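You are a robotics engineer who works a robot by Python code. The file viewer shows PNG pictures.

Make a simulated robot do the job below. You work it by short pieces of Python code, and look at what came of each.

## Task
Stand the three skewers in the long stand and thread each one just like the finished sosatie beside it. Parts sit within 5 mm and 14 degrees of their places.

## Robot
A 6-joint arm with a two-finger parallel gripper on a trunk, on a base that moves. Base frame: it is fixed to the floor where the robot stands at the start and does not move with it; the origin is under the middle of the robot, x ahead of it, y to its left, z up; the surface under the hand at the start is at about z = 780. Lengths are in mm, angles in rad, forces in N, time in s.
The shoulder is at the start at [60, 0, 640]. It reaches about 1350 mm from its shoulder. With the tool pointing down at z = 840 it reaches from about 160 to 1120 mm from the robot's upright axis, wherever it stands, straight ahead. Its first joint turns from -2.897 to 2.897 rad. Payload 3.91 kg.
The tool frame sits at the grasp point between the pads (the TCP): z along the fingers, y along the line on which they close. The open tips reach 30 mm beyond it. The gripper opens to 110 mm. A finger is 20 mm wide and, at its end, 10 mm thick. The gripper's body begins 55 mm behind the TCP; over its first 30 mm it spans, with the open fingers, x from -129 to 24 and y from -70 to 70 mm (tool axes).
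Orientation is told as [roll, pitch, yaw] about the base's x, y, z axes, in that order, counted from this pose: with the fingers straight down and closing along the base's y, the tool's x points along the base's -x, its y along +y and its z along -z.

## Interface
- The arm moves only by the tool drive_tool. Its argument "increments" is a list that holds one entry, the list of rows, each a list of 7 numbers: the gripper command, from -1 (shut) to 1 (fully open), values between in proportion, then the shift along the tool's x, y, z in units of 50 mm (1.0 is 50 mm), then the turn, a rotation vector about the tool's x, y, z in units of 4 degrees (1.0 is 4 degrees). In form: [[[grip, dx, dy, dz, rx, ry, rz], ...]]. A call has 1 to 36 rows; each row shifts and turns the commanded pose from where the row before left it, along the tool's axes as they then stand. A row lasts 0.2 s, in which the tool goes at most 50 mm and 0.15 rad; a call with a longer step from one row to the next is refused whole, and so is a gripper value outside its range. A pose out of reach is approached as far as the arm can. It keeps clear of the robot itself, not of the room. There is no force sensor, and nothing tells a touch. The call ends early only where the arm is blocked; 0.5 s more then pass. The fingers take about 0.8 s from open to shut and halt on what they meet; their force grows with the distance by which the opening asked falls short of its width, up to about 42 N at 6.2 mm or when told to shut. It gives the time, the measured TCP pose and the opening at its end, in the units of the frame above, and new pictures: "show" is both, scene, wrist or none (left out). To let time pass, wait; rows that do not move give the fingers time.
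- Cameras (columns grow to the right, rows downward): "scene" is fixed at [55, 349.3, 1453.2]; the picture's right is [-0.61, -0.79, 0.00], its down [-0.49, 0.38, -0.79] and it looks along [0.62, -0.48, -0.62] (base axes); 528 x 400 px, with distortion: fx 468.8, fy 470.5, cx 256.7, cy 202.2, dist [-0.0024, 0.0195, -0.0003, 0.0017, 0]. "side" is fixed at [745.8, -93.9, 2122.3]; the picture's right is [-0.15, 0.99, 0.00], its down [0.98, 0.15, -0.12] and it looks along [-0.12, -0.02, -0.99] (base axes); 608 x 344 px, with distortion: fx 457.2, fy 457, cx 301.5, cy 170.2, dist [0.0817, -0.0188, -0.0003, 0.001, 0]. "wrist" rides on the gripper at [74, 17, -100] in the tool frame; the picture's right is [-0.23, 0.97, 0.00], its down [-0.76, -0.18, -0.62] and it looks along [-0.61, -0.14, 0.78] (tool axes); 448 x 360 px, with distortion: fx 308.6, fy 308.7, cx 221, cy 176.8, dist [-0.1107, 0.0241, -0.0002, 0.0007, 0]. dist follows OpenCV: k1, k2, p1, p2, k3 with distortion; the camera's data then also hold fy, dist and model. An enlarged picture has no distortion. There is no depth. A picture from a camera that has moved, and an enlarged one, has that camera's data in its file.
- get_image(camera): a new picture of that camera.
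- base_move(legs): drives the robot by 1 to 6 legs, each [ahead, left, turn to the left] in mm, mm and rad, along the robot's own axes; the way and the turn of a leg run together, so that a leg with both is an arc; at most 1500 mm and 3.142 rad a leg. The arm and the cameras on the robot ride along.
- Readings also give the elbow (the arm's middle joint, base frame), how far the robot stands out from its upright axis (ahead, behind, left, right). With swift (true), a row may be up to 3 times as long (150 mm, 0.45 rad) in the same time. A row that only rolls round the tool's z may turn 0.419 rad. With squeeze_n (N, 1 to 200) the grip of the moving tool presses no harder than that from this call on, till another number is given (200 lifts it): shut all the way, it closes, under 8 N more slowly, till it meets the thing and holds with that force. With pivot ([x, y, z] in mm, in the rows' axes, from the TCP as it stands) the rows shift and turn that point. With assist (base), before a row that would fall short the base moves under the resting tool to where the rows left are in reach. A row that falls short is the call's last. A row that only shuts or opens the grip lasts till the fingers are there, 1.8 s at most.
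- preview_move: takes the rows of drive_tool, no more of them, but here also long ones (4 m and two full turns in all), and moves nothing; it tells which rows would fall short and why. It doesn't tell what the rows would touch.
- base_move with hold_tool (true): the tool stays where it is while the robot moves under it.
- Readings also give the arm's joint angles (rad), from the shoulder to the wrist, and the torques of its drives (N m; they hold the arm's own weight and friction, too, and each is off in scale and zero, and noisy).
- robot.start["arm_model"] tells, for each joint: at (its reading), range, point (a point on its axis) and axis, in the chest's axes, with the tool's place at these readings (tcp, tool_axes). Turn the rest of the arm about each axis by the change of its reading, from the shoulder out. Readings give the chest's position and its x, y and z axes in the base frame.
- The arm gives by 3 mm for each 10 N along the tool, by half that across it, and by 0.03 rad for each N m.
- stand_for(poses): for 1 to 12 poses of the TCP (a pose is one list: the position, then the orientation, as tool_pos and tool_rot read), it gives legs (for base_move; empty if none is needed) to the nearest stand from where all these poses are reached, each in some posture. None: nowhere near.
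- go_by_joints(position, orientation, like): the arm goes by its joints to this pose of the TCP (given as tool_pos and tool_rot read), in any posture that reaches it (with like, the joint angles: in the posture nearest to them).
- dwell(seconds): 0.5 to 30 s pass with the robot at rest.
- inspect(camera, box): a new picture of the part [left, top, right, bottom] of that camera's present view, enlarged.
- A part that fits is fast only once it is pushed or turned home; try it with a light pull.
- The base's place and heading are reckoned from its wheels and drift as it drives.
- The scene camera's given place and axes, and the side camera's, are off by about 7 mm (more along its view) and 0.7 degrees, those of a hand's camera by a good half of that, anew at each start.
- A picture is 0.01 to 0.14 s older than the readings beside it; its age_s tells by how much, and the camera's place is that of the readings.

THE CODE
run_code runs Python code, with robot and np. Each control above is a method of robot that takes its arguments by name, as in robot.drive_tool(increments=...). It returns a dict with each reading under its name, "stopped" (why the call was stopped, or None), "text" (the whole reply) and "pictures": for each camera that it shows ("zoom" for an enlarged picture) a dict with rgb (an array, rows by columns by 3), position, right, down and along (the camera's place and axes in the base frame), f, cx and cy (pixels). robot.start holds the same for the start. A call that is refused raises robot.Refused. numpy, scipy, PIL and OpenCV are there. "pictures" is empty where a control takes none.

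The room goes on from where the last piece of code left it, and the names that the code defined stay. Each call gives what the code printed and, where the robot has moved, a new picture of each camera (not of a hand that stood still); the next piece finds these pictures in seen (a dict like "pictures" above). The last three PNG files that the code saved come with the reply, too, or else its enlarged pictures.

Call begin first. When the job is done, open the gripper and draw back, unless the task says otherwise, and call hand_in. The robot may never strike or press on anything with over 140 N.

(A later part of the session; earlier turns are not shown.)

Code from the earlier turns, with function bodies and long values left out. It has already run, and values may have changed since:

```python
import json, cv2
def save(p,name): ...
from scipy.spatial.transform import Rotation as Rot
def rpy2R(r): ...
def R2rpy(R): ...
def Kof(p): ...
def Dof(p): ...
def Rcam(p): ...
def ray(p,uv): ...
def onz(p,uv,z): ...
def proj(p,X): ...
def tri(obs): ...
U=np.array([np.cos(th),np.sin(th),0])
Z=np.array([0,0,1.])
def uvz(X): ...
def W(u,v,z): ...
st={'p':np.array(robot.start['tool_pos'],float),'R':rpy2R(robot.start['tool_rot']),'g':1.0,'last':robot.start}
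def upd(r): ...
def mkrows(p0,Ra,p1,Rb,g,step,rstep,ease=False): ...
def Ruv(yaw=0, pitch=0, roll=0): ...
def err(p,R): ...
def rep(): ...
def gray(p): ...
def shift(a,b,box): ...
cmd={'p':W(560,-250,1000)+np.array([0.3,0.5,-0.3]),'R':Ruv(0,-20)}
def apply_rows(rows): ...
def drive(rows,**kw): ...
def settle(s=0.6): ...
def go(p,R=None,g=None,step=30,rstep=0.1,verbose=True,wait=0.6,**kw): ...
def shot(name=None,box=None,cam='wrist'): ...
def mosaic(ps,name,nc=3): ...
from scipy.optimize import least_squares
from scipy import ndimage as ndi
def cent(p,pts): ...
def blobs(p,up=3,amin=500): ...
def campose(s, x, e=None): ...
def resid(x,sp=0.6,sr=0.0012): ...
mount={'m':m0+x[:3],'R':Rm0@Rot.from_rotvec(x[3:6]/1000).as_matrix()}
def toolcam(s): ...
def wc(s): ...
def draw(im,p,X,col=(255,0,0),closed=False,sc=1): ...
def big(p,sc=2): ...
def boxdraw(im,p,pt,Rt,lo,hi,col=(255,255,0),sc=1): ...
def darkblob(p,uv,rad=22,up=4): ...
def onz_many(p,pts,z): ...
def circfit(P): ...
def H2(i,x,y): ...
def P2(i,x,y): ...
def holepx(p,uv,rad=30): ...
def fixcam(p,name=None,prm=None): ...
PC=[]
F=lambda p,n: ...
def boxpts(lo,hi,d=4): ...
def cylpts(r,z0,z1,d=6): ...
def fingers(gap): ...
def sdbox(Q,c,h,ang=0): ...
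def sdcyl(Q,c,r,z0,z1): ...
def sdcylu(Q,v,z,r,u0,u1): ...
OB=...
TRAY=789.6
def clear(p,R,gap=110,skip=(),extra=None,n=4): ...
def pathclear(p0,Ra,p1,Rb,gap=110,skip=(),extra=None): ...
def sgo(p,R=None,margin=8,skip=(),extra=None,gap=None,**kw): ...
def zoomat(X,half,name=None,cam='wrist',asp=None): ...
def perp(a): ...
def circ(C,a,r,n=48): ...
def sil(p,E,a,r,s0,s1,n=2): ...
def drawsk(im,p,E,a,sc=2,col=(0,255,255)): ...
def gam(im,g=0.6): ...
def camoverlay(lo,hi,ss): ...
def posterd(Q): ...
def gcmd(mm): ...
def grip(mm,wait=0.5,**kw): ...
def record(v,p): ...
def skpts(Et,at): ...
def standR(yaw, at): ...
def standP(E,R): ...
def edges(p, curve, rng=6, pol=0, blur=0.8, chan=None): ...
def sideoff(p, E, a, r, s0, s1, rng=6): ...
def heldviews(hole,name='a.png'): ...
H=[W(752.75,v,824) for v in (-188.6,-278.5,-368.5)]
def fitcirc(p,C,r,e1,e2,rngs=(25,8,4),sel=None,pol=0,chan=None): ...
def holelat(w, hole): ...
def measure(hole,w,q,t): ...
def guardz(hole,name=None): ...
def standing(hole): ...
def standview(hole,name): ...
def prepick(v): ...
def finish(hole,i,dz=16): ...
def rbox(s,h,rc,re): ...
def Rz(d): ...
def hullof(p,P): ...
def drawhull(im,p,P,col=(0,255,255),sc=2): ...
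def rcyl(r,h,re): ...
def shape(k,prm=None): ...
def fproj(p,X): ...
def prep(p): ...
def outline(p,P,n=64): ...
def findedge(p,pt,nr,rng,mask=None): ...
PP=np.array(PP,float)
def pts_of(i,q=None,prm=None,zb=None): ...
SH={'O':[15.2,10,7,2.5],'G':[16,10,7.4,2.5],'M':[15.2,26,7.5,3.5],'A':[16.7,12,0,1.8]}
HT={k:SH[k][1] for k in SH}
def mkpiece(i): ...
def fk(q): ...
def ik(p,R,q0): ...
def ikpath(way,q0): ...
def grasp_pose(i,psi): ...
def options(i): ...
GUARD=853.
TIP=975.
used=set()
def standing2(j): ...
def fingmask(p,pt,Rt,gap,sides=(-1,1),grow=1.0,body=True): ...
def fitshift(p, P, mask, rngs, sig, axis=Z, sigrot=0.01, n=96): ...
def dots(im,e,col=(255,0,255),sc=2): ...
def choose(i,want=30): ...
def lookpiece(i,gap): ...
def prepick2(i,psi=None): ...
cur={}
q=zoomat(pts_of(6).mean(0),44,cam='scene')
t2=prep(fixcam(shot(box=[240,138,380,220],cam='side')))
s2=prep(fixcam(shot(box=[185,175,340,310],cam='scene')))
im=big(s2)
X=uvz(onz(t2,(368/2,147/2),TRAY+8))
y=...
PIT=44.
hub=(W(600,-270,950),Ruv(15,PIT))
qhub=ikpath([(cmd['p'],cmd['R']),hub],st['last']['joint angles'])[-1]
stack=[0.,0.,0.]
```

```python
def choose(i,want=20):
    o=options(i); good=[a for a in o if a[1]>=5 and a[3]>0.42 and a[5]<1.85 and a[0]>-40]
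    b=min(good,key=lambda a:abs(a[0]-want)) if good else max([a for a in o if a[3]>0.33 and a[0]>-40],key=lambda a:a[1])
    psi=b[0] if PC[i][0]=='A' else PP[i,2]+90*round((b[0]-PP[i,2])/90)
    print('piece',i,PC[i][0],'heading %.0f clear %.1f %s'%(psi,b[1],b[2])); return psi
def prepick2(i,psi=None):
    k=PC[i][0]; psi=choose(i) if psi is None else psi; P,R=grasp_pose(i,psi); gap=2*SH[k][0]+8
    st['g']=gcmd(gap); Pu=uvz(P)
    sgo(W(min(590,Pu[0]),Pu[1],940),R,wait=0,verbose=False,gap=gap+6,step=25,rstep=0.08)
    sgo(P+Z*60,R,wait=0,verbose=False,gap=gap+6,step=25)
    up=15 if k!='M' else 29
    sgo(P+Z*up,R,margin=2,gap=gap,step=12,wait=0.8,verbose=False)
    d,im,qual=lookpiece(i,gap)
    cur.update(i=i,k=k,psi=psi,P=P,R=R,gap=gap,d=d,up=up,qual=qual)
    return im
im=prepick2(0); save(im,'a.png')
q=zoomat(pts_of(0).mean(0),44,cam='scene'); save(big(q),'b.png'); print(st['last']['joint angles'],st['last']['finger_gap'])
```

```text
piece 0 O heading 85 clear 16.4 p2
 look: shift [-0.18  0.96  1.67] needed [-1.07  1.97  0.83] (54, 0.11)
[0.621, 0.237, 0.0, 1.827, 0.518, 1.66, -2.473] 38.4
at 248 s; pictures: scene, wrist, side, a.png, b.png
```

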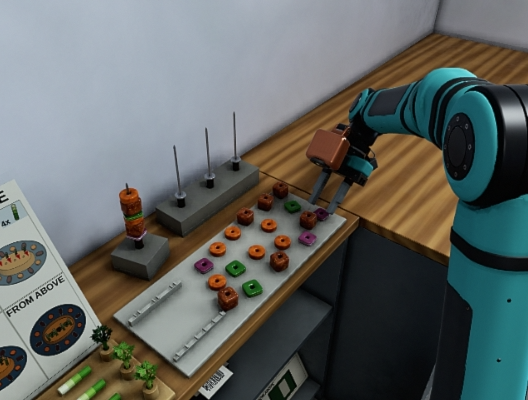

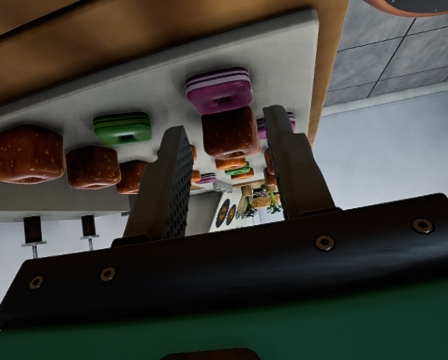

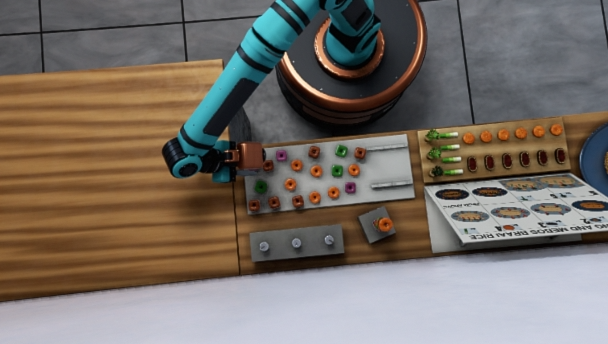

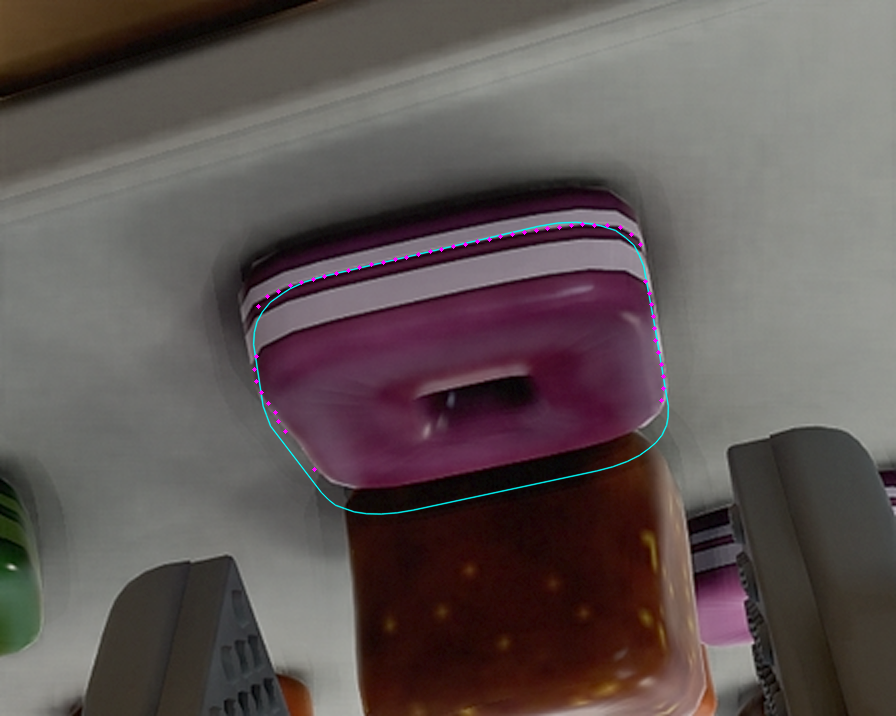

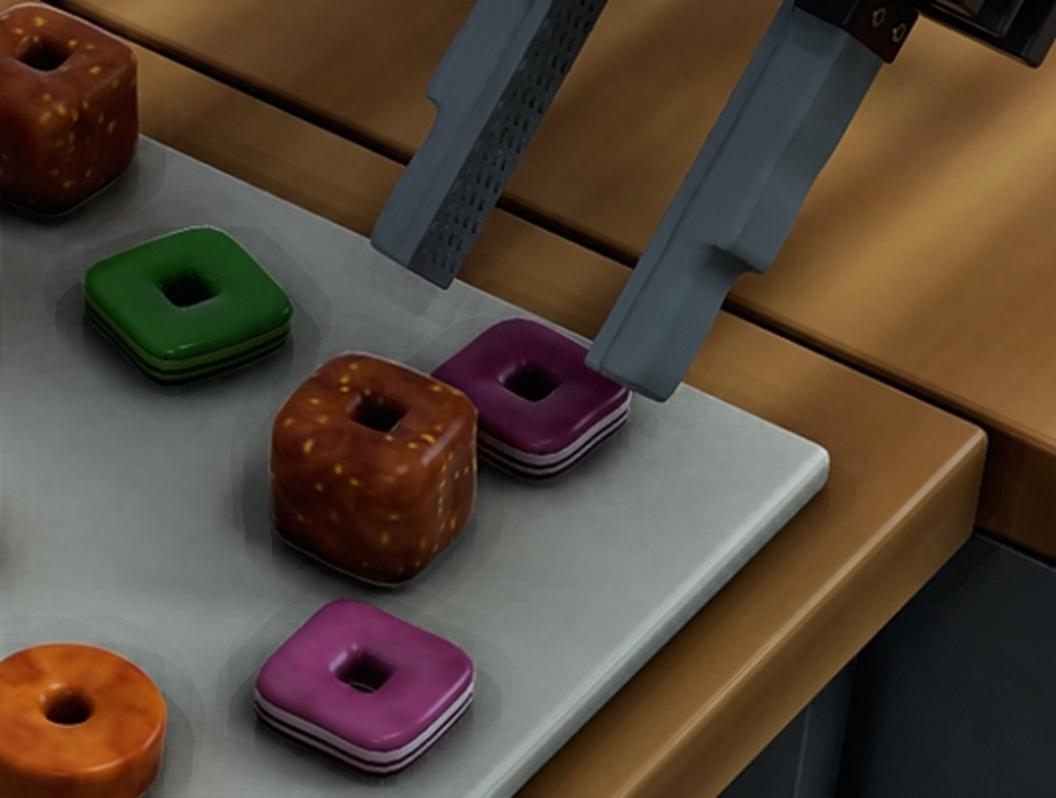

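```python
def clsmap(p,k):
    f=cv2.GaussianBlur(p['rgb'].astype(np.float32),(0,0),0.9); r,g,b=f[...,0],f[...,1],f[...,2]; mx=f.max(2)+10
    if k=='O': return np.minimum(r-g,(b-g)*1.6+1)/mx>0.13
    if k=='G': return (g-np.maximum(r*0.95,b))/mx>0.13
    return ((r-b)/mx>0.22)&((r-g)/mx>0.13)&(g>=b*0.8-1)
def findedge(p,pt,nr,rng,mask=None):
    s=np.arange(-rng,rng+.01,0.25); Q=pt[:,None]+nr[:,None]*s[None,:,None]
    hh,ww=p['_sat'].shape; ok=(Q[...,0].min(1)>1)&(Q[...,0].max(1)<ww-2)&(Q[...,1].min(1)>1)&(Q[...,1].max(1)<hh-2)
    co=[Q[...,1],Q[...,0]]
    v=np.stack([ndi.map_coordinates(p['_im'][...,c],co,order=1,mode='nearest') for c in range(3)],-1)
    g=np.linalg.norm(ndi.gaussian_filter1d(v,2,axis=1,order=1),axis=2)*4
    c=ndi.map_coordinates(p['_cls'],co,order=1,mode='nearest')>0.5
    ok&=c.any(1)&~c[:,-3:].any(1)
    k0=len(s)-1-np.argmax(c[:,::-1],1)
    k=np.array([max(0,a-6)+np.argmax(g[i,max(0,a-6):a+9]) for i,a in enumerate(k0)])
    ok&=(k>0)&(k<len(s)-1)
    e=pt+nr*s[k][:,None]
    if mask is not None:
        for base_ in (pt,e):
            for dd in (-1,0,3):
                ee=np.round(base_+nr*dd).astype(int); ok&=~mask[np.clip(ee[:,1],0,hh-1),np.clip(ee[:,0],0,ww-1)].astype(bool)
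    return e,ok
def prepk(p,k):
    prep(p); p['_cls']=cv2.morphologyEx(clsmap(p,k).astype(np.uint8),cv2.MORPH_OPEN,np.ones((2,2),np.uint8),anchor=(0,0)).astype(np.float32) if False else clsmap(p,k).astype(np.float32); return p
def lookpiece(i,gap):
    P=pts_of(i); w=prepk(zoomat(P.mean(0),70),PC[i][0])
    m=fingmask(w,w['pt'],w['Rt'],gap,body=False); m2=np.zeros_like(m)
    for j in range(18):
        if j!=i and j not in used and np.all(((pts_of(j)-w['position'])@w['_R'])[:,2]>20):
            same=PC[j][0]==PC[i][0] or {PC[j][0],PC[i][0]}=={'A','M'}
            nearer=np.linalg.norm(pts_of(j).mean(0)-w['position'])<np.linalg.norm(P.mean(0)-w['position'])
            if same or nearer: cv2.fillConvexPoly(m2,np.clip(np.round(cv2.convexHull(fproj(w,pts_of(j)).astype(np.float32))),-5000,5000).astype(np.int32),1)
    m|=cv2.dilate(m2,np.ones((9,9),np.uint8))
    y,Pn,e,qual=fitshift(w,P,m,(22,10,6),np.array([1.,1.,1.]))
    im=gam(big(w),0.75); drawhull(im,w,Pn); dots(im,e)
    d=y[:3]-(w['pt']-cmd['p'])
    print(' look: shift',uvz(y[:3]),'needed',uvz(d),qual); return d,im,qual
d,im,ql=lookpiece(0,cur['gap']); save(im,'a.png'); cur['d']=d
```

```text
look: shift [-0.46 -1.09 -0.11] needed [-1.34 -0.08 -0.95] (92, 0.24)
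at 248 s; pictures: a.png
```

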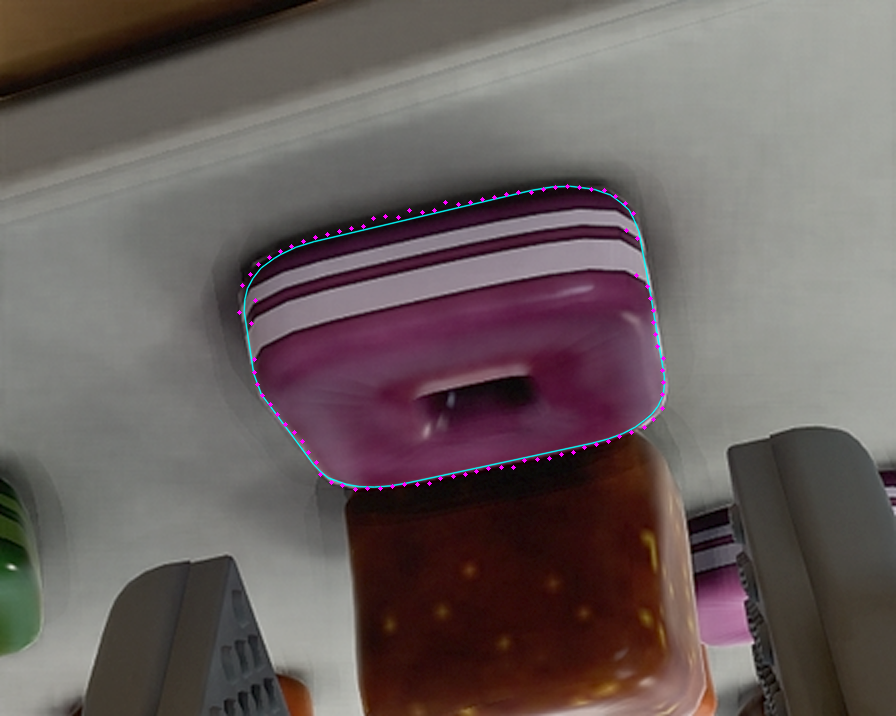

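```python
def inhand(gap=None,update=True):
    w=zoomat(cmd['p']+cmd['R']@cur['Pt'].mean(0),70); t=prepk(toolcam(w),cur['k'])
    gap=2*SH[cur['k']][0]+0.6
    m=fingmask(t,np.array([0,0.3,0]),np.eye(3),gap,body=False,grow=0.3)
    y,Pn,e,qual=fitshift(t,cur['Pt'],m,(16,9,6),np.array([1.,1.,1.]),axis=np.array([0,1.,0]),sigrot=2)
    im=gam(big(w),0.75); drawhull(im,t,Pn); dots(im,e)
    print(' in hand: shift (fwd,left,up)',y[:3]@cur['B'],'tilt %.1f'%y[3],qual,'gap',st['last']['finger_gap'])
    return y,Pn,qual,im,w
def pick2():
    i,k,P,R,d=cur['i'],cur['k'],cur['P'],cur['R'],cur['d']
    assert np.linalg.norm(d)<4.5
    sgo(P+d,R,margin=0.3,gap=cur['gap'],step=6,verbose=False,skip=('tray',),wait=0.5)
    cur['Pt']=(pts_of(i)-P)@R+[0,0.3,0]; cur['Pt0']=cur['Pt'].copy()
    f=W(np.cos(np.radians(cur['psi'])),np.sin(np.radians(cur['psi'])),0); cur['B']=R.T@np.stack([f,np.cross(Z,f),Z],1)
    grip(0,squeeze_n=15,wait=0.6)
    del OB['p%d'%i]; used.add(i)
    sgo(cmd['p']+Z*12,step=6,margin=0,skip=('tray',),verbose=False,wait=0)
    sgo(cmd['p']+Z*50,step=20,margin=0,verbose=False)
    y,Pn,qual,im,w=inhand(); cur['y']=y
    return im
im=pick2(); save(im,'a.png')
q=zoomat(cmd['p']+cmd['R']@cur['Pt'].mean(0),44,cam='scene'); im=big(q); drawhull(im,q,cmd['p']-cur['d']+cur['Pt']@cmd['R'].T); save(im,'b.png')
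```

```text
grip 0 gap 30.4 t 251.8
 in hand: shift (fwd,left,up) [-0.05 -0.29  0.46] tilt 0.3 (61, 0.08) gap 30.4
at 254 s; pictures: scene, wrist, side, a.png, b.png
```

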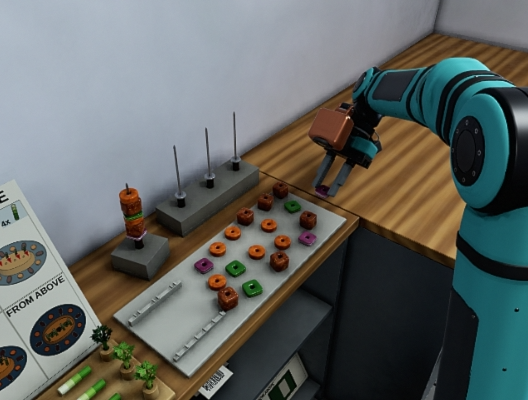

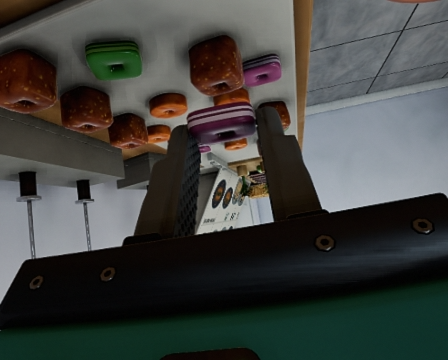

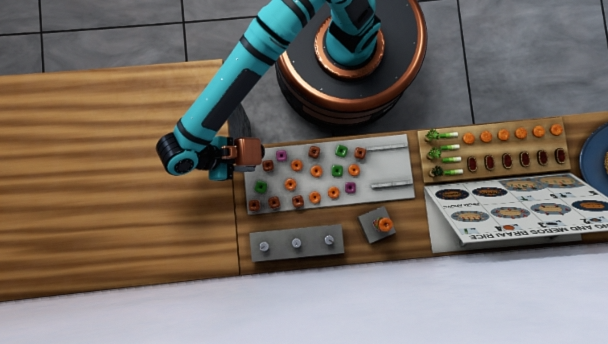

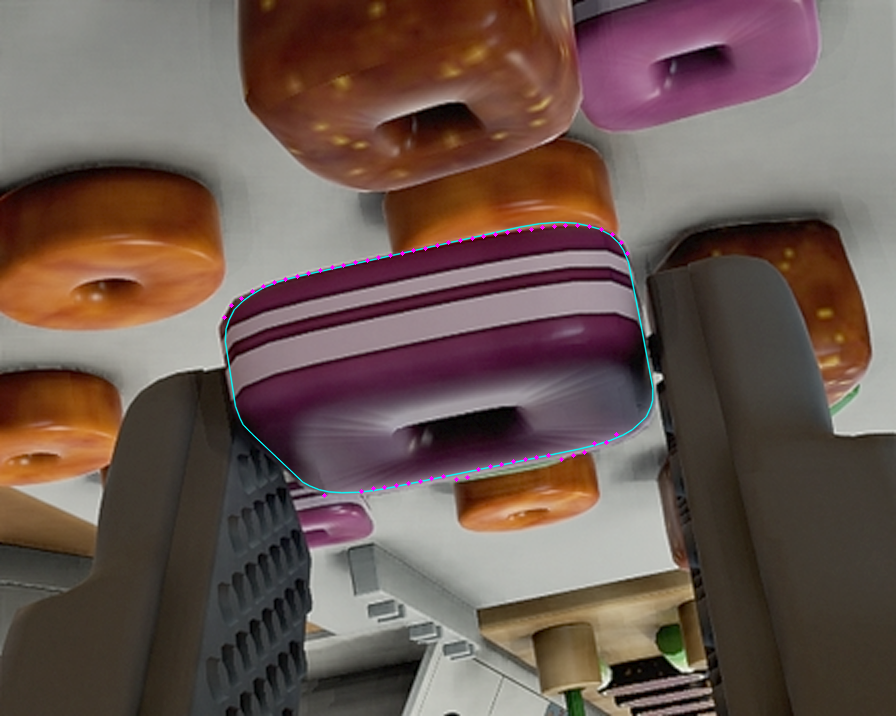

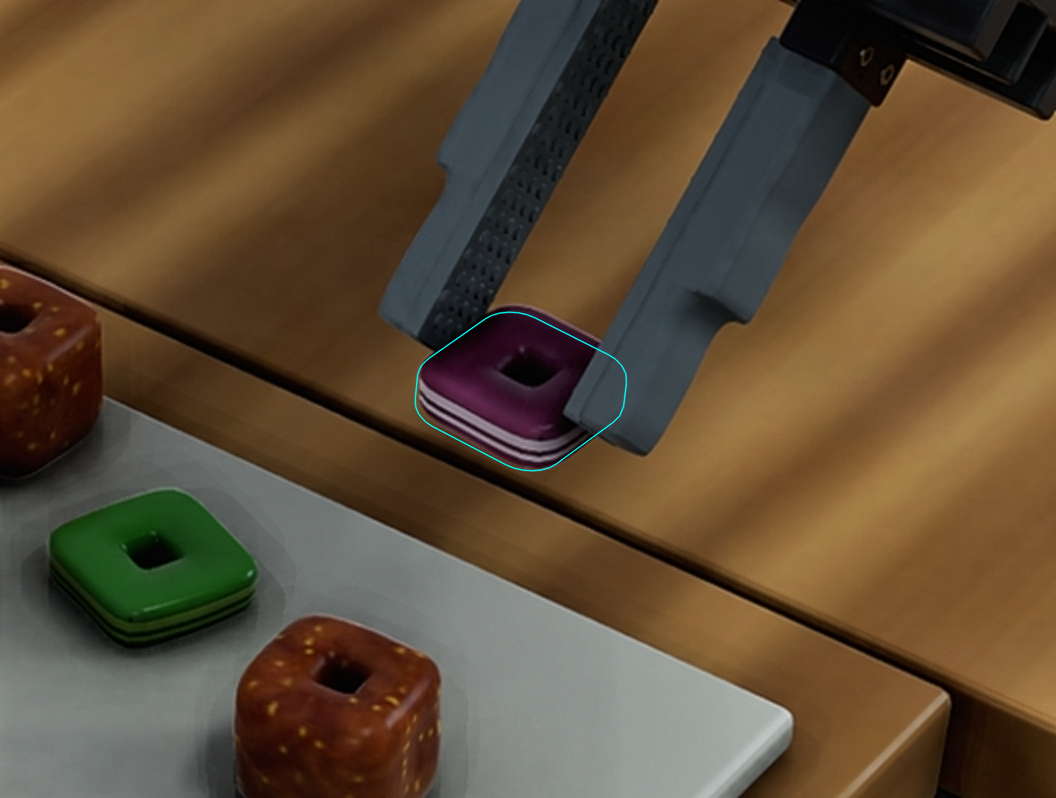

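```python
PSIT=10.
def bladelat(p,tip,z0=-19,z1=-8):
    w=p['position']-tip; w[2]=0; w/=np.linalg.norm(w); t=np.cross(Z,w)
    s=np.arange(-10,10.01,0.05); prof=[]
    for dz in np.arange(z0,z1,0.5):
        uv=fproj(p,tip+Z*dz+np.outer(s,t)); prof.append(ndi.map_coordinates(p['_im'].mean(2),[uv[:,1],uv[:,0]],order=1,mode='nearest'))
    prof=np.array(prof); n=30; bg=np.array([np.interp(s,[s[n//2],s[-n//2]],[r[:n].mean(),r[-n:].mean()]) for r in prof])
    dev=np.abs(prof-bg).mean(0); thr=max(6,0.3*dev.max()); on=np.nonzero(dev>thr)[0]
    a,b=s[on[0]],s[on[-1]]; c=(a+b)/2
    # height of the tip
    zz=np.arange(-8,5,0.05); D=[]
    for o in (-0.6,0,0.6):
        f=lambda off:ndi.map_coordinates(p['_im'].mean(2),fproj(p,tip+np.outer(zz,Z)+t*off).T[::-1],order=1,mode='nearest')
        D.append(np.abs(f(c+o)-(f(c-5)+f(c+5))/2))
    D=np.max(D,0); on=np.nonzero(D>max(6,0.25*D.max()))[0]
    return c,t,b-a,zz[on[-1]] if len(on) else np.nan
def held_world(): return cmd['p']+cur['Pt']@cmd['R'].T
def align_measure(j):
    tip=cur['tip']; k=cur['k']
    Pw=held_world(); C=Pw.mean(0)
    w0=zoomat(C-Z*10,75); t=prepk(toolcam(w0),k)
    m=fingmask(t,np.array([0,0.3,0]),np.eye(3),2*SH[k][0]+0.6,body=False,grow=0.3)
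    y,Pn,e,qw=fitshift(t,cur['Pt'],m,(16,9,6),np.array([1.,1.,1.]),axis=np.array([0,1.,0]),sigrot=2)
    # wrist camera placed by the commanded pose: everything is measured against the tool
    w=dict(t); w['position']=cmd['p']+cmd['R']@mount['m']; w['_R']=cmd['R']@mount['R']; w['right'],w['down'],w['along']=w['_R'].T
    cw,tw,ww,zw=bladelat(w,tip); Cw=cmd['p']+cmd['R']@Pn.mean(0); lw=(Cw-tip)@tw-cw
    im1=gam(big(w0),0.75); drawhull(im1,t,Pn); dots(im1,e)
    for sg in (-1,1): draw(im1,w,[tip+tw*(cw+sg*ww/2)+Z*dz for dz in (-19,zw if zw==zw else 0)],(255,255,0),sc=2)
    q=prepk(zoomat(C-Z*10,44,cam='scene'),k)
    m=fingmask(q,cmd['p']+W(1,0,0.7),cmd['R'],2*SH[k][0],sides=(1,),grow=2.5)
    ys,Ps,es,qs=fitshift(q,Pw,m,(12,7,4),np.array([2.,2.,2.]))
    cs,ts,ws,zs=bladelat(q,tip); ls=(Ps.mean(0)-tip)@ts-cs
    im2=gam(big(q),0.75); drawhull(im2,q,Ps); dots(im2,es)
    for sg in (-1,1): draw(im2,q,[tip+ts*(cs+sg*ws/2)+Z*dz for dz in (-19,zs if zs==zs else 0)],(255,255,0),sc=2)
    d=np.r_[np.linalg.solve(np.array([tw[:2],ts[:2]]),[lw,ls]),0]
    print(' align: wrist lat %.2f (blade %.1f wide, tip dz %.1f) %s hand'%(lw,ww,zw,qw),y[:3]@cur['B'],'tilt %.1f | scene lat %.2f (blade at %.1f, %.1f wide, dz %.1f) %s | offset'%(y[3],ls,cs,ws,zs,qs),uvz(d))
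    good=3.3<ww<6 and 3.3<ws<6.2 and qw[0]>25 and qw[1]<0.5 and qs[0]>15 and qs[1]<0.6 and abs(y[3])<4
    cur['dz']=(zw if zw==zw and abs(zw)<4 else 0)-(y[:3]@cur['B'])[2]; cur['yh']=y
    return d,good,im1[60:660,150:750],im2[100:700,228:828]
def hover(j):
    k=cur['k']; R=Ruv(PSIT,PIT); cur['j']=j; cur['tip']=np.r_[H[j][:2],TIP]; Ct=cur['Pt'].mean(0); ex=cur['Pt'][::5]
    P=cur['tip']+Z*(8+SH[k][1]/2)-R@Ct-W(1.0,-0.5,0.5); Pu=uvz(P); cu=uvz(cmd['p'])
    sgo(W(min(cu[0],590),cu[1],950),wait=0,verbose=False,extra=ex,step=25)
    sgo(W(630,Pu[1],Pu[2]+20),R,wait=0,verbose=False,extra=ex,step=25,rstep=0.08)
    sgo(P+Z*15,R,wait=0,verbose=False,extra=ex,step=20)
    sgo(P,R,verbose=False,extra=ex,step=8,margin=5,wait=0.9)
hover(0)
d,good,i1,i2=align_measure(0); print(good); mosaic([i1,i2],'a.png',2)
```

```text
align: wrist lat -0.86 (blade 4.2 wide, tip dz 2.5) (65, 0.08) hand [-0.07 -0.33  0.41] tilt 0.1 | scene lat -0.39 (blade at 0.7, 4.2 wide, dz 4.9) (20, 0.13) | offset [-0.39  0.83  0.  ]
True
at 263 s; pictures: scene, wrist, side, a.png
```

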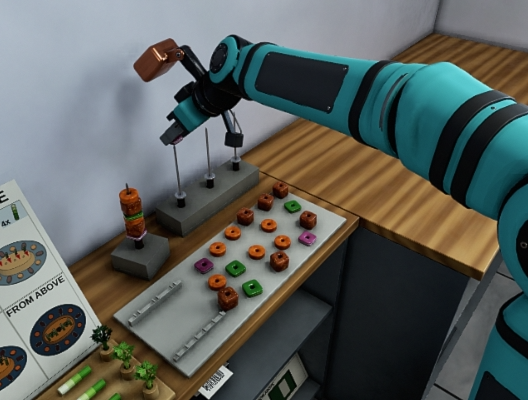

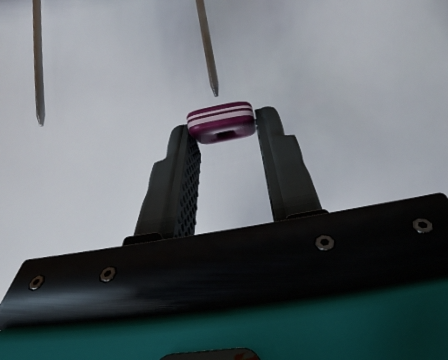

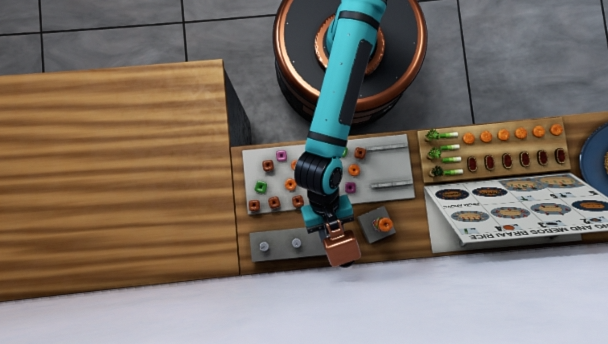

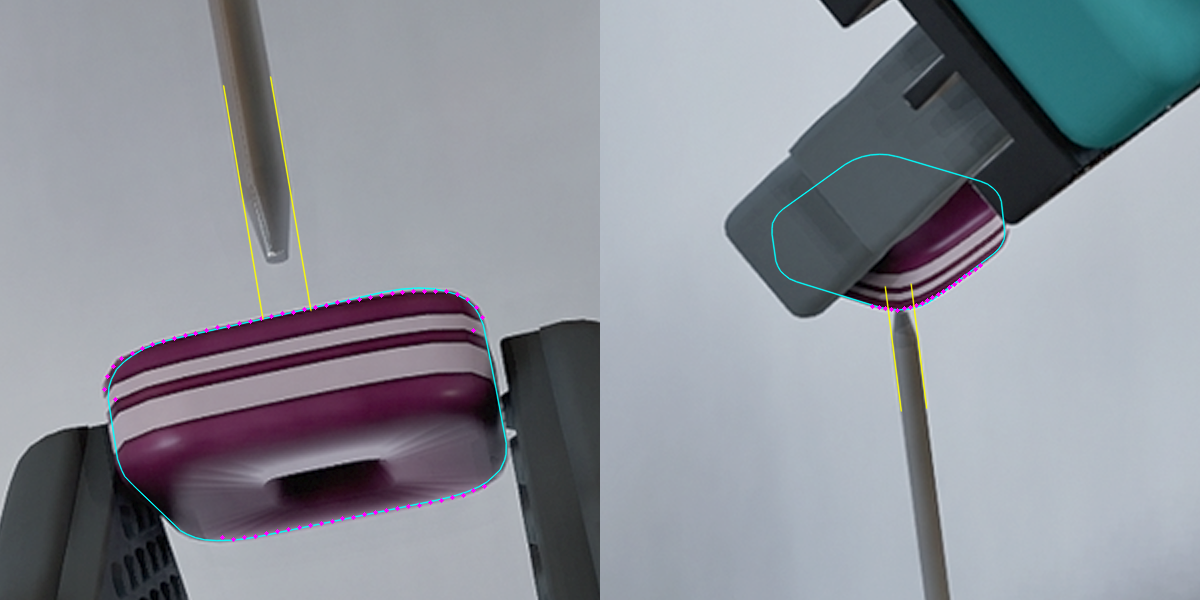

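```python
def bladelat(p,tip,z0=-19,z1=-9):
    w=p['position']-tip; w[2]=0; w/=np.linalg.norm(w); t=np.cross(Z,w); G=p['_im'].mean(2)
    s=np.arange(-10,10.01,0.05); prof=[]
    for dz in np.arange(z0,z1,0.5):
        uv=fproj(p,tip+Z*dz+np.outer(s,t)); prof.append(ndi.map_coordinates(G,[uv[:,1],uv[:,0]],order=1,mode='nearest'))
    prof=np.array(prof); n=30; bg=np.array([np.interp(s,[s[n//2],s[-n//2]],[r[:n].mean(),r[-n:].mean()]) for r in prof])
    dev=np.abs(prof-bg).mean(0); thr=max(6,0.3*dev.max()); on=np.nonzero(dev>thr)[0]
    a,b=s[on[0]],s[on[-1]]; c=(a+b)/2
    zz=np.arange(-8,6,0.05); f=lambda off:ndi.map_coordinates(G,fproj(p,tip+np.outer(zz,Z)+t*off).T[::-1],order=1,mode='nearest')
    b0=(f(c-5)+f(c+5))/2; D=np.max([np.abs(f(c+o)-b0) for o in (-0.8,-0.4,0,0.4,0.8)],0)
    off=np.nonzero(ndi.maximum_filter1d(D,11,origin=-5)<7)[0]
    return c,t,b-a,zz[off[0]] if len(off) else np.nan
def align_measure(j):
    tip=cur['tip']; k=cur['k']
    Pw=held_world(); C=Pw.mean(0)
    w0=zoomat(C-Z*10,75); t=prepk(toolcam(w0),k)
    m=fingmask(t,np.array([0,0.3,0]),np.eye(3),2*SH[k][0]+0.6,body=False,grow=0.3)
    y,Pn,e,qw=fitshift(t,cur['Pt'],m,(16,9,6),np.array([1.,1.,1.]),axis=np.array([0,1.,0]),sigrot=2)
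    w=dict(t); w['position']=cmd['p']+cmd['R']@mount['m']; w['_R']=cmd['R']@mount['R']; w['right'],w['down'],w['along']=w['_R'].T
    cw,tw,ww,zw=bladelat(w,tip); Cw=cmd['p']+cmd['R']@Pn.mean(0); lw=(Cw-tip)@tw-cw
    im1=gam(big(w0),0.75); drawhull(im1,t,Pn); dots(im1,e)
    for sg in (-1,1): draw(im1,w,[tip+tw*(cw+sg*ww/2)+Z*dz for dz in (-19,zw if zw==zw else 0)],(255,255,0),sc=2)
    q=prepk(zoomat(C-Z*10,44,cam='scene'),k)
    m=fingmask(q,cmd['p']+W(1,0,0.7),cmd['R'],2*SH[k][0],sides=(1,),grow=2.0,body=False)
    mb=fingmask(q,cmd['p']+W(1,0,0.7),cmd['R'],2*SH[k][0],sides=(),body=True)
    dark=cv2.morphologyEx(((q['rgb'][...,0]<70)&(q['_cls']<0.5)).astype(np.uint8),cv2.MORPH_OPEN,np.ones((4,4),np.uint8))
    m|=cv2.dilate(dark&mb,np.ones((3,3),np.uint8))
    ys,Ps,es,qs=fitshift(q,Pw,m,(12,7,4),np.array([2.,2.,2.]))
    cs,ts,ws,zs=bladelat(q,tip); ls=(Ps.mean(0)-tip)@ts-cs
    im2=gam(big(q),0.75); drawhull(im2,q,Ps); dots(im2,es)
    for sg in (-1,1): draw(im2,q,[tip+ts*(cs+sg*ws/2)+Z*dz for dz in (-19,0)],(255,255,0),sc=2)
    d=np.r_[np.linalg.solve(np.array([tw[:2],ts[:2]]),[lw,ls]),0]
    print(' align: wrist lat %.2f (blade %.1f wide, tip dz %.1f) %s hand'%(lw,ww,zw,qw),y[:3]@cur['B'],'tilt %.1f | scene lat %.2f (blade at %.1f, %.1f wide) %s | offset'%(y[3],ls,cs,ws,qs),uvz(d))
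    good=3.3<ww<6 and 3.3<ws<6.2 and qw[0]>25 and qw[1]<0.5 and qs[0]>15 and qs[1]<0.6 and abs(y[3])<4
    cur['dz']=(zw if zw==zw and abs(zw)<4.5 else 0)-(y[:3]@cur['B'])[2]; cur['yh']=y
    return d,good,im1[60:660,150:750],im2[100:700,228:828]
d,good,i1,i2=align_measure(0)
go(cmd['p']-d,wait=0.9,verbose=False)
d,good,i1,i2=align_measure(0); print(good,cur['dz']); mosaic([i1,i2],'a.png',2)
assert good and np.linalg.norm(d)<1.0
sgo(cmd['p']-Z*26,step=3,margin=3,verbose=False)
y,Pn,qual,im,w=inhand(); save(im,'b.png')
```

```text
align: wrist lat -0.85 (blade 4.2 wide, tip dz -2.0) (66, 0.07) hand [-0.06 -0.33  0.4 ] tilt 0.1 | scene lat -0.25 (blade at 0.7, 4.2 wide) (28, 0.12) | offset [-0.6   0.81  0.  ]
 align: wrist lat -0.40 (blade 4.2 wide, tip dz -1.8) (65, 0.08) hand [-0.07 -0.34  0.4 ] tilt 0.1 | scene lat -0.55 (blade at 0.7, 4.2 wide) (28, 0.08) | offset [0.35 0.43 0.  ]
True -2.148248959937523
 in hand: shift (fwd,left,up) [-0.04 -0.29  0.45] tilt -0.2 (63, 0.08) gap 30.4
at 268 s; pictures: scene, wrist, side, a.png, b.png
```

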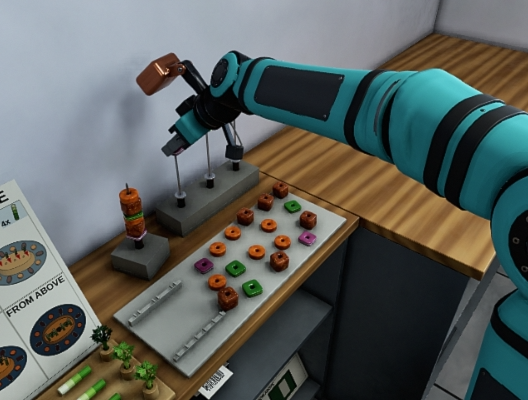

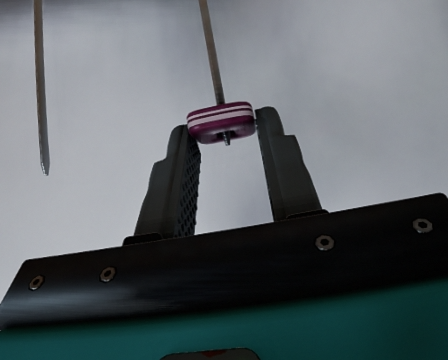

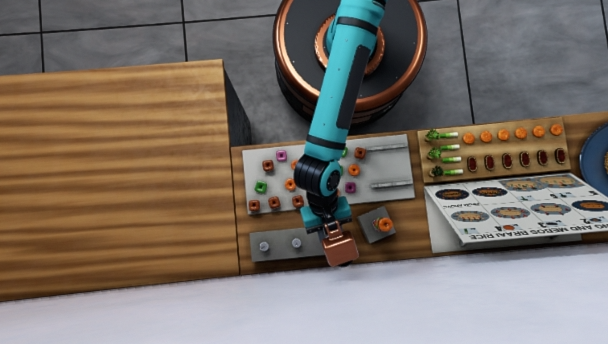

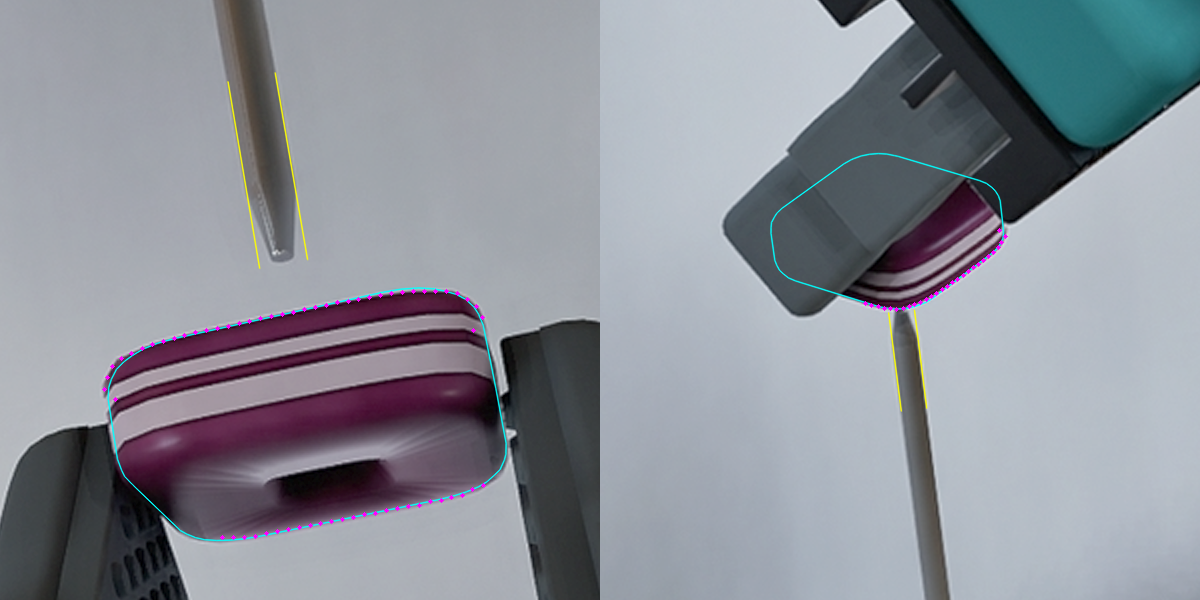

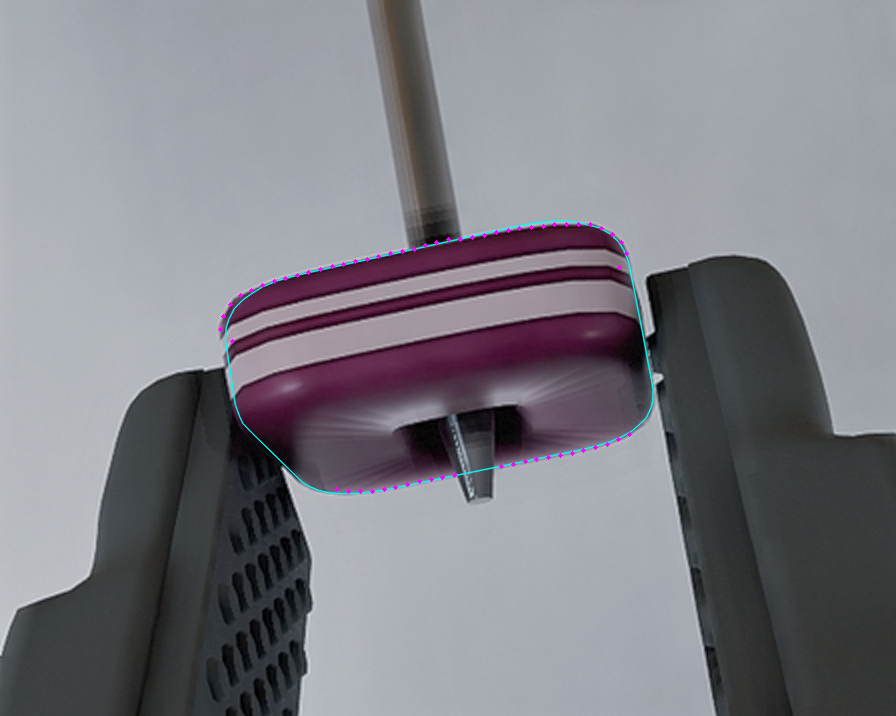

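```python
def lower_to(clr):
    j=cur['j']; bottom=held_world()[:,2].min()
    sgo(cmd['p']+Z*(GUARD+stack[j]+cur['dz']+clr-bottom),step=8,margin=0.5,verbose=False,skip=('st%d'%j,))
print(clear(cmd['p']+Z*(GUARD-held_world()[:,2].min()),cmd['R'],31,n=5))
lower_to(5)
y,Pn,qual,im,w=inhand()
ww=dict(w); ww['position']=cmd['p']+cmd['R']@mount['m']; ww['right'],ww['down'],ww['along']=(cmd['R']@mount['R']).T
for dz in (0,-3): draw(im,ww,circ(np.r_[H[0][:2],GUARD+cur['dz']+dz],Z,12),(255,255,0),sc=2)
save(im,'a.png')
q=zoomat(held_world().mean(0)+Z*40,60,cam='scene'); save(gam(big(q),0.8),'b.png')
```

```text
[(2.8, 'fing', 'st0'), (10.0, 'box', 'st0'), (23.0, 'lens', 'wall'), (30.3, 'fing', 'stand'), (31.2, 'body', 'st1')]
 in hand: shift (fwd,left,up) [-0.06 -0.25  0.45] tilt -0.0 (64, 0.1) gap 30.4
at 271 s; pictures: scene, wrist, side, a.png, b.png
```

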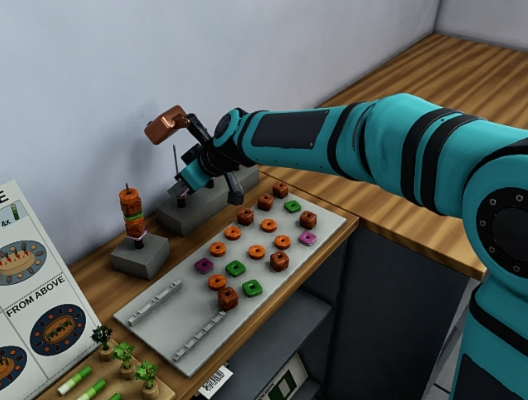

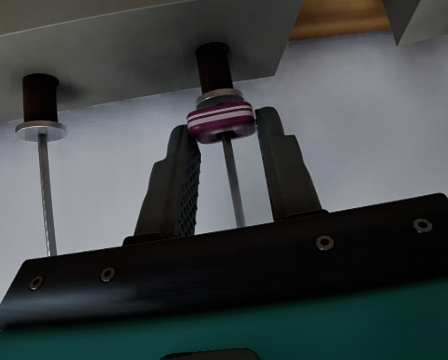

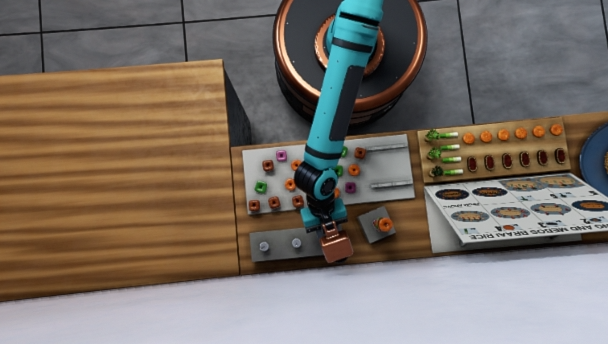

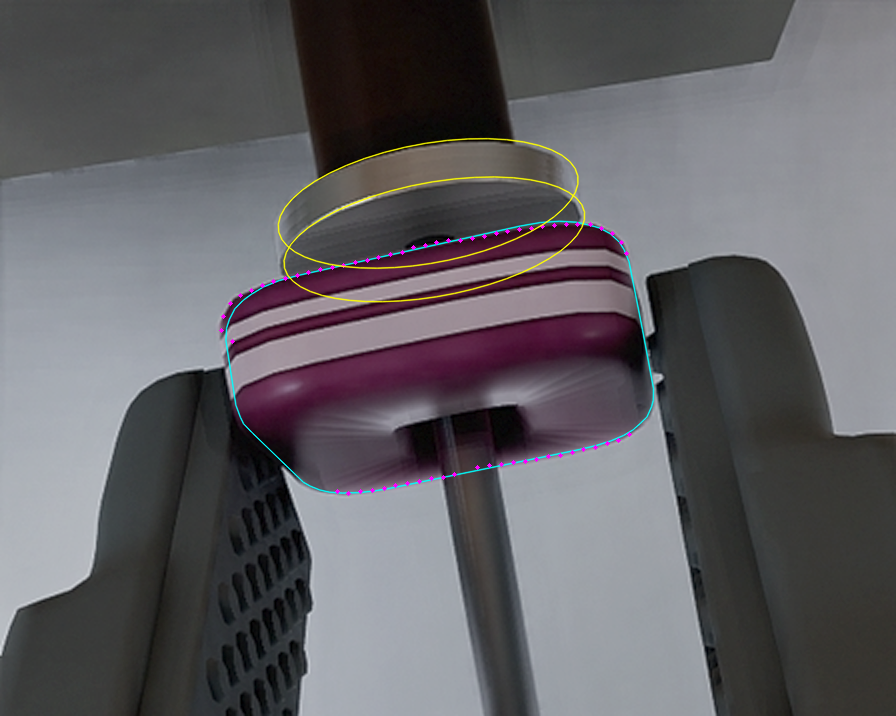

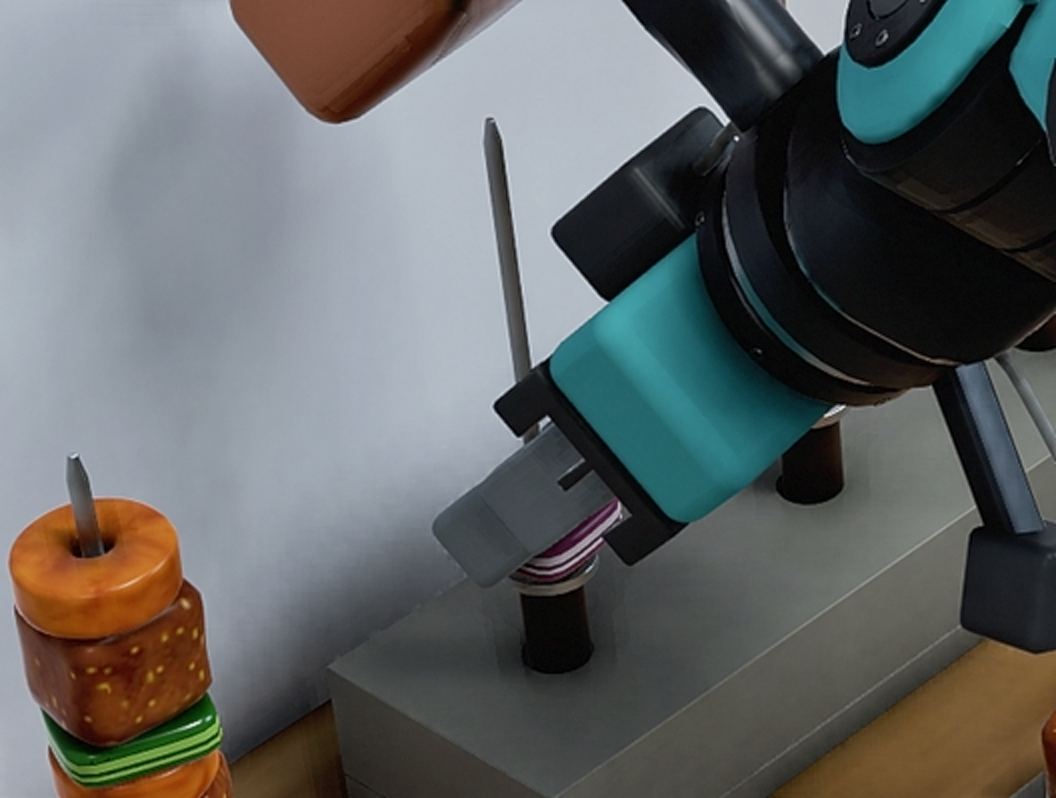

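```python
def release():
    j=cur['j']; k=cur['k']
    lower_to(0.8)
    grip(2*SH[k][0]+13,wait=0.4)
    sgo(cmd['p']-cmd['R'][:,2]*30,step=10,margin=1,verbose=False,wait=0)
    stack[j]+=SH[k][1]
    sgo(cmd['p']-cmd['R'][:,2]*25-U*30,step=20,margin=2,verbose=False,wait=0)
    cu=uvz(cmd['p']); sgo(W(625,cu[1],max(cu[2]+15,950)),step=25,verbose=False,wait=0.5)
    q=zoomat(np.r_[H[j][:2],905],44,cam='scene'); im=gam(big(q),0.8)
    draw(im,q,circ(np.r_[H[j][:2],GUARD+stack[j]],Z,6),(0,255,255),sc=2)
    return im[:,278:778]
im=release(); save(im,'a.png')
```

```text
Traceback (most recent call last):
  File "code58", line 13, in <module>
    im=release(); save(im,'a.png')
  File "code58", line 5, in release
    grip(2*SH[k][0]+13,wait=0.4)
    ~~~~^^^^^^^^^^^^^^^^^^^^^^^^
  File "code27", line 12, in grip
    if wait: r=settle(wait)
               ~~~~~~^^^^^^
  File "code7", line 14, in settle
    r=robot.dwell(seconds=s); upd(r); return r
Refused: 0.4 is not a number from 0.5 to 30
at 273 s; pictures: scene, wrist, side
```

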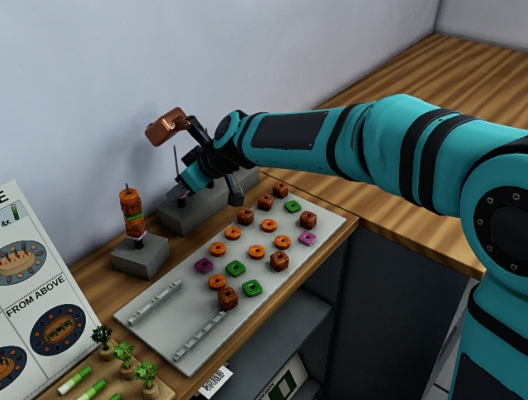

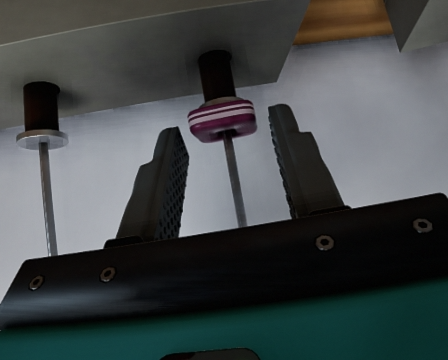

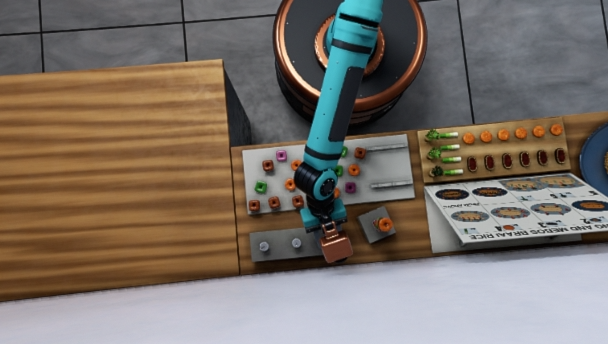

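```python
def retreat():
    j=cur['j']; k=cur['k']
    sgo(cmd['p']-cmd['R'][:,2]*30,step=10,margin=1,verbose=False,wait=0)
    stack[j]+=SH[k][1]
    sgo(cmd['p']-cmd['R'][:,2]*25-U*30,step=20,margin=2,verbose=False,wait=0)
    cu=uvz(cmd['p']); sgo(W(625,cu[1],max(cu[2]+15,950)),step=25,verbose=False,wait=0.5)
    q=zoomat(np.r_[H[j][:2],905],52,cam='scene'); im=gam(big(q),0.8)
    draw(im,q,circ(np.r_[H[j][:2],GUARD+stack[j]],Z,6),(0,255,255),sc=2)
    return im[:,278:778]
def release():
    lower_to(0.8); grip(2*SH[cur['k']][0]+13,wait=0.5); return retreat()
i0=retreat()
im=prepick2(1); mosaic([i0,im],'a.png',2)
```

```text
piece 1 M heading 95 clear 14.1 p2
 look: shift [-0.09 -0.33 -0.32] needed [-0.73 -0.74 -1.68] (58, 0.36)
at 285 s; pictures: scene, wrist, side, a.png
```

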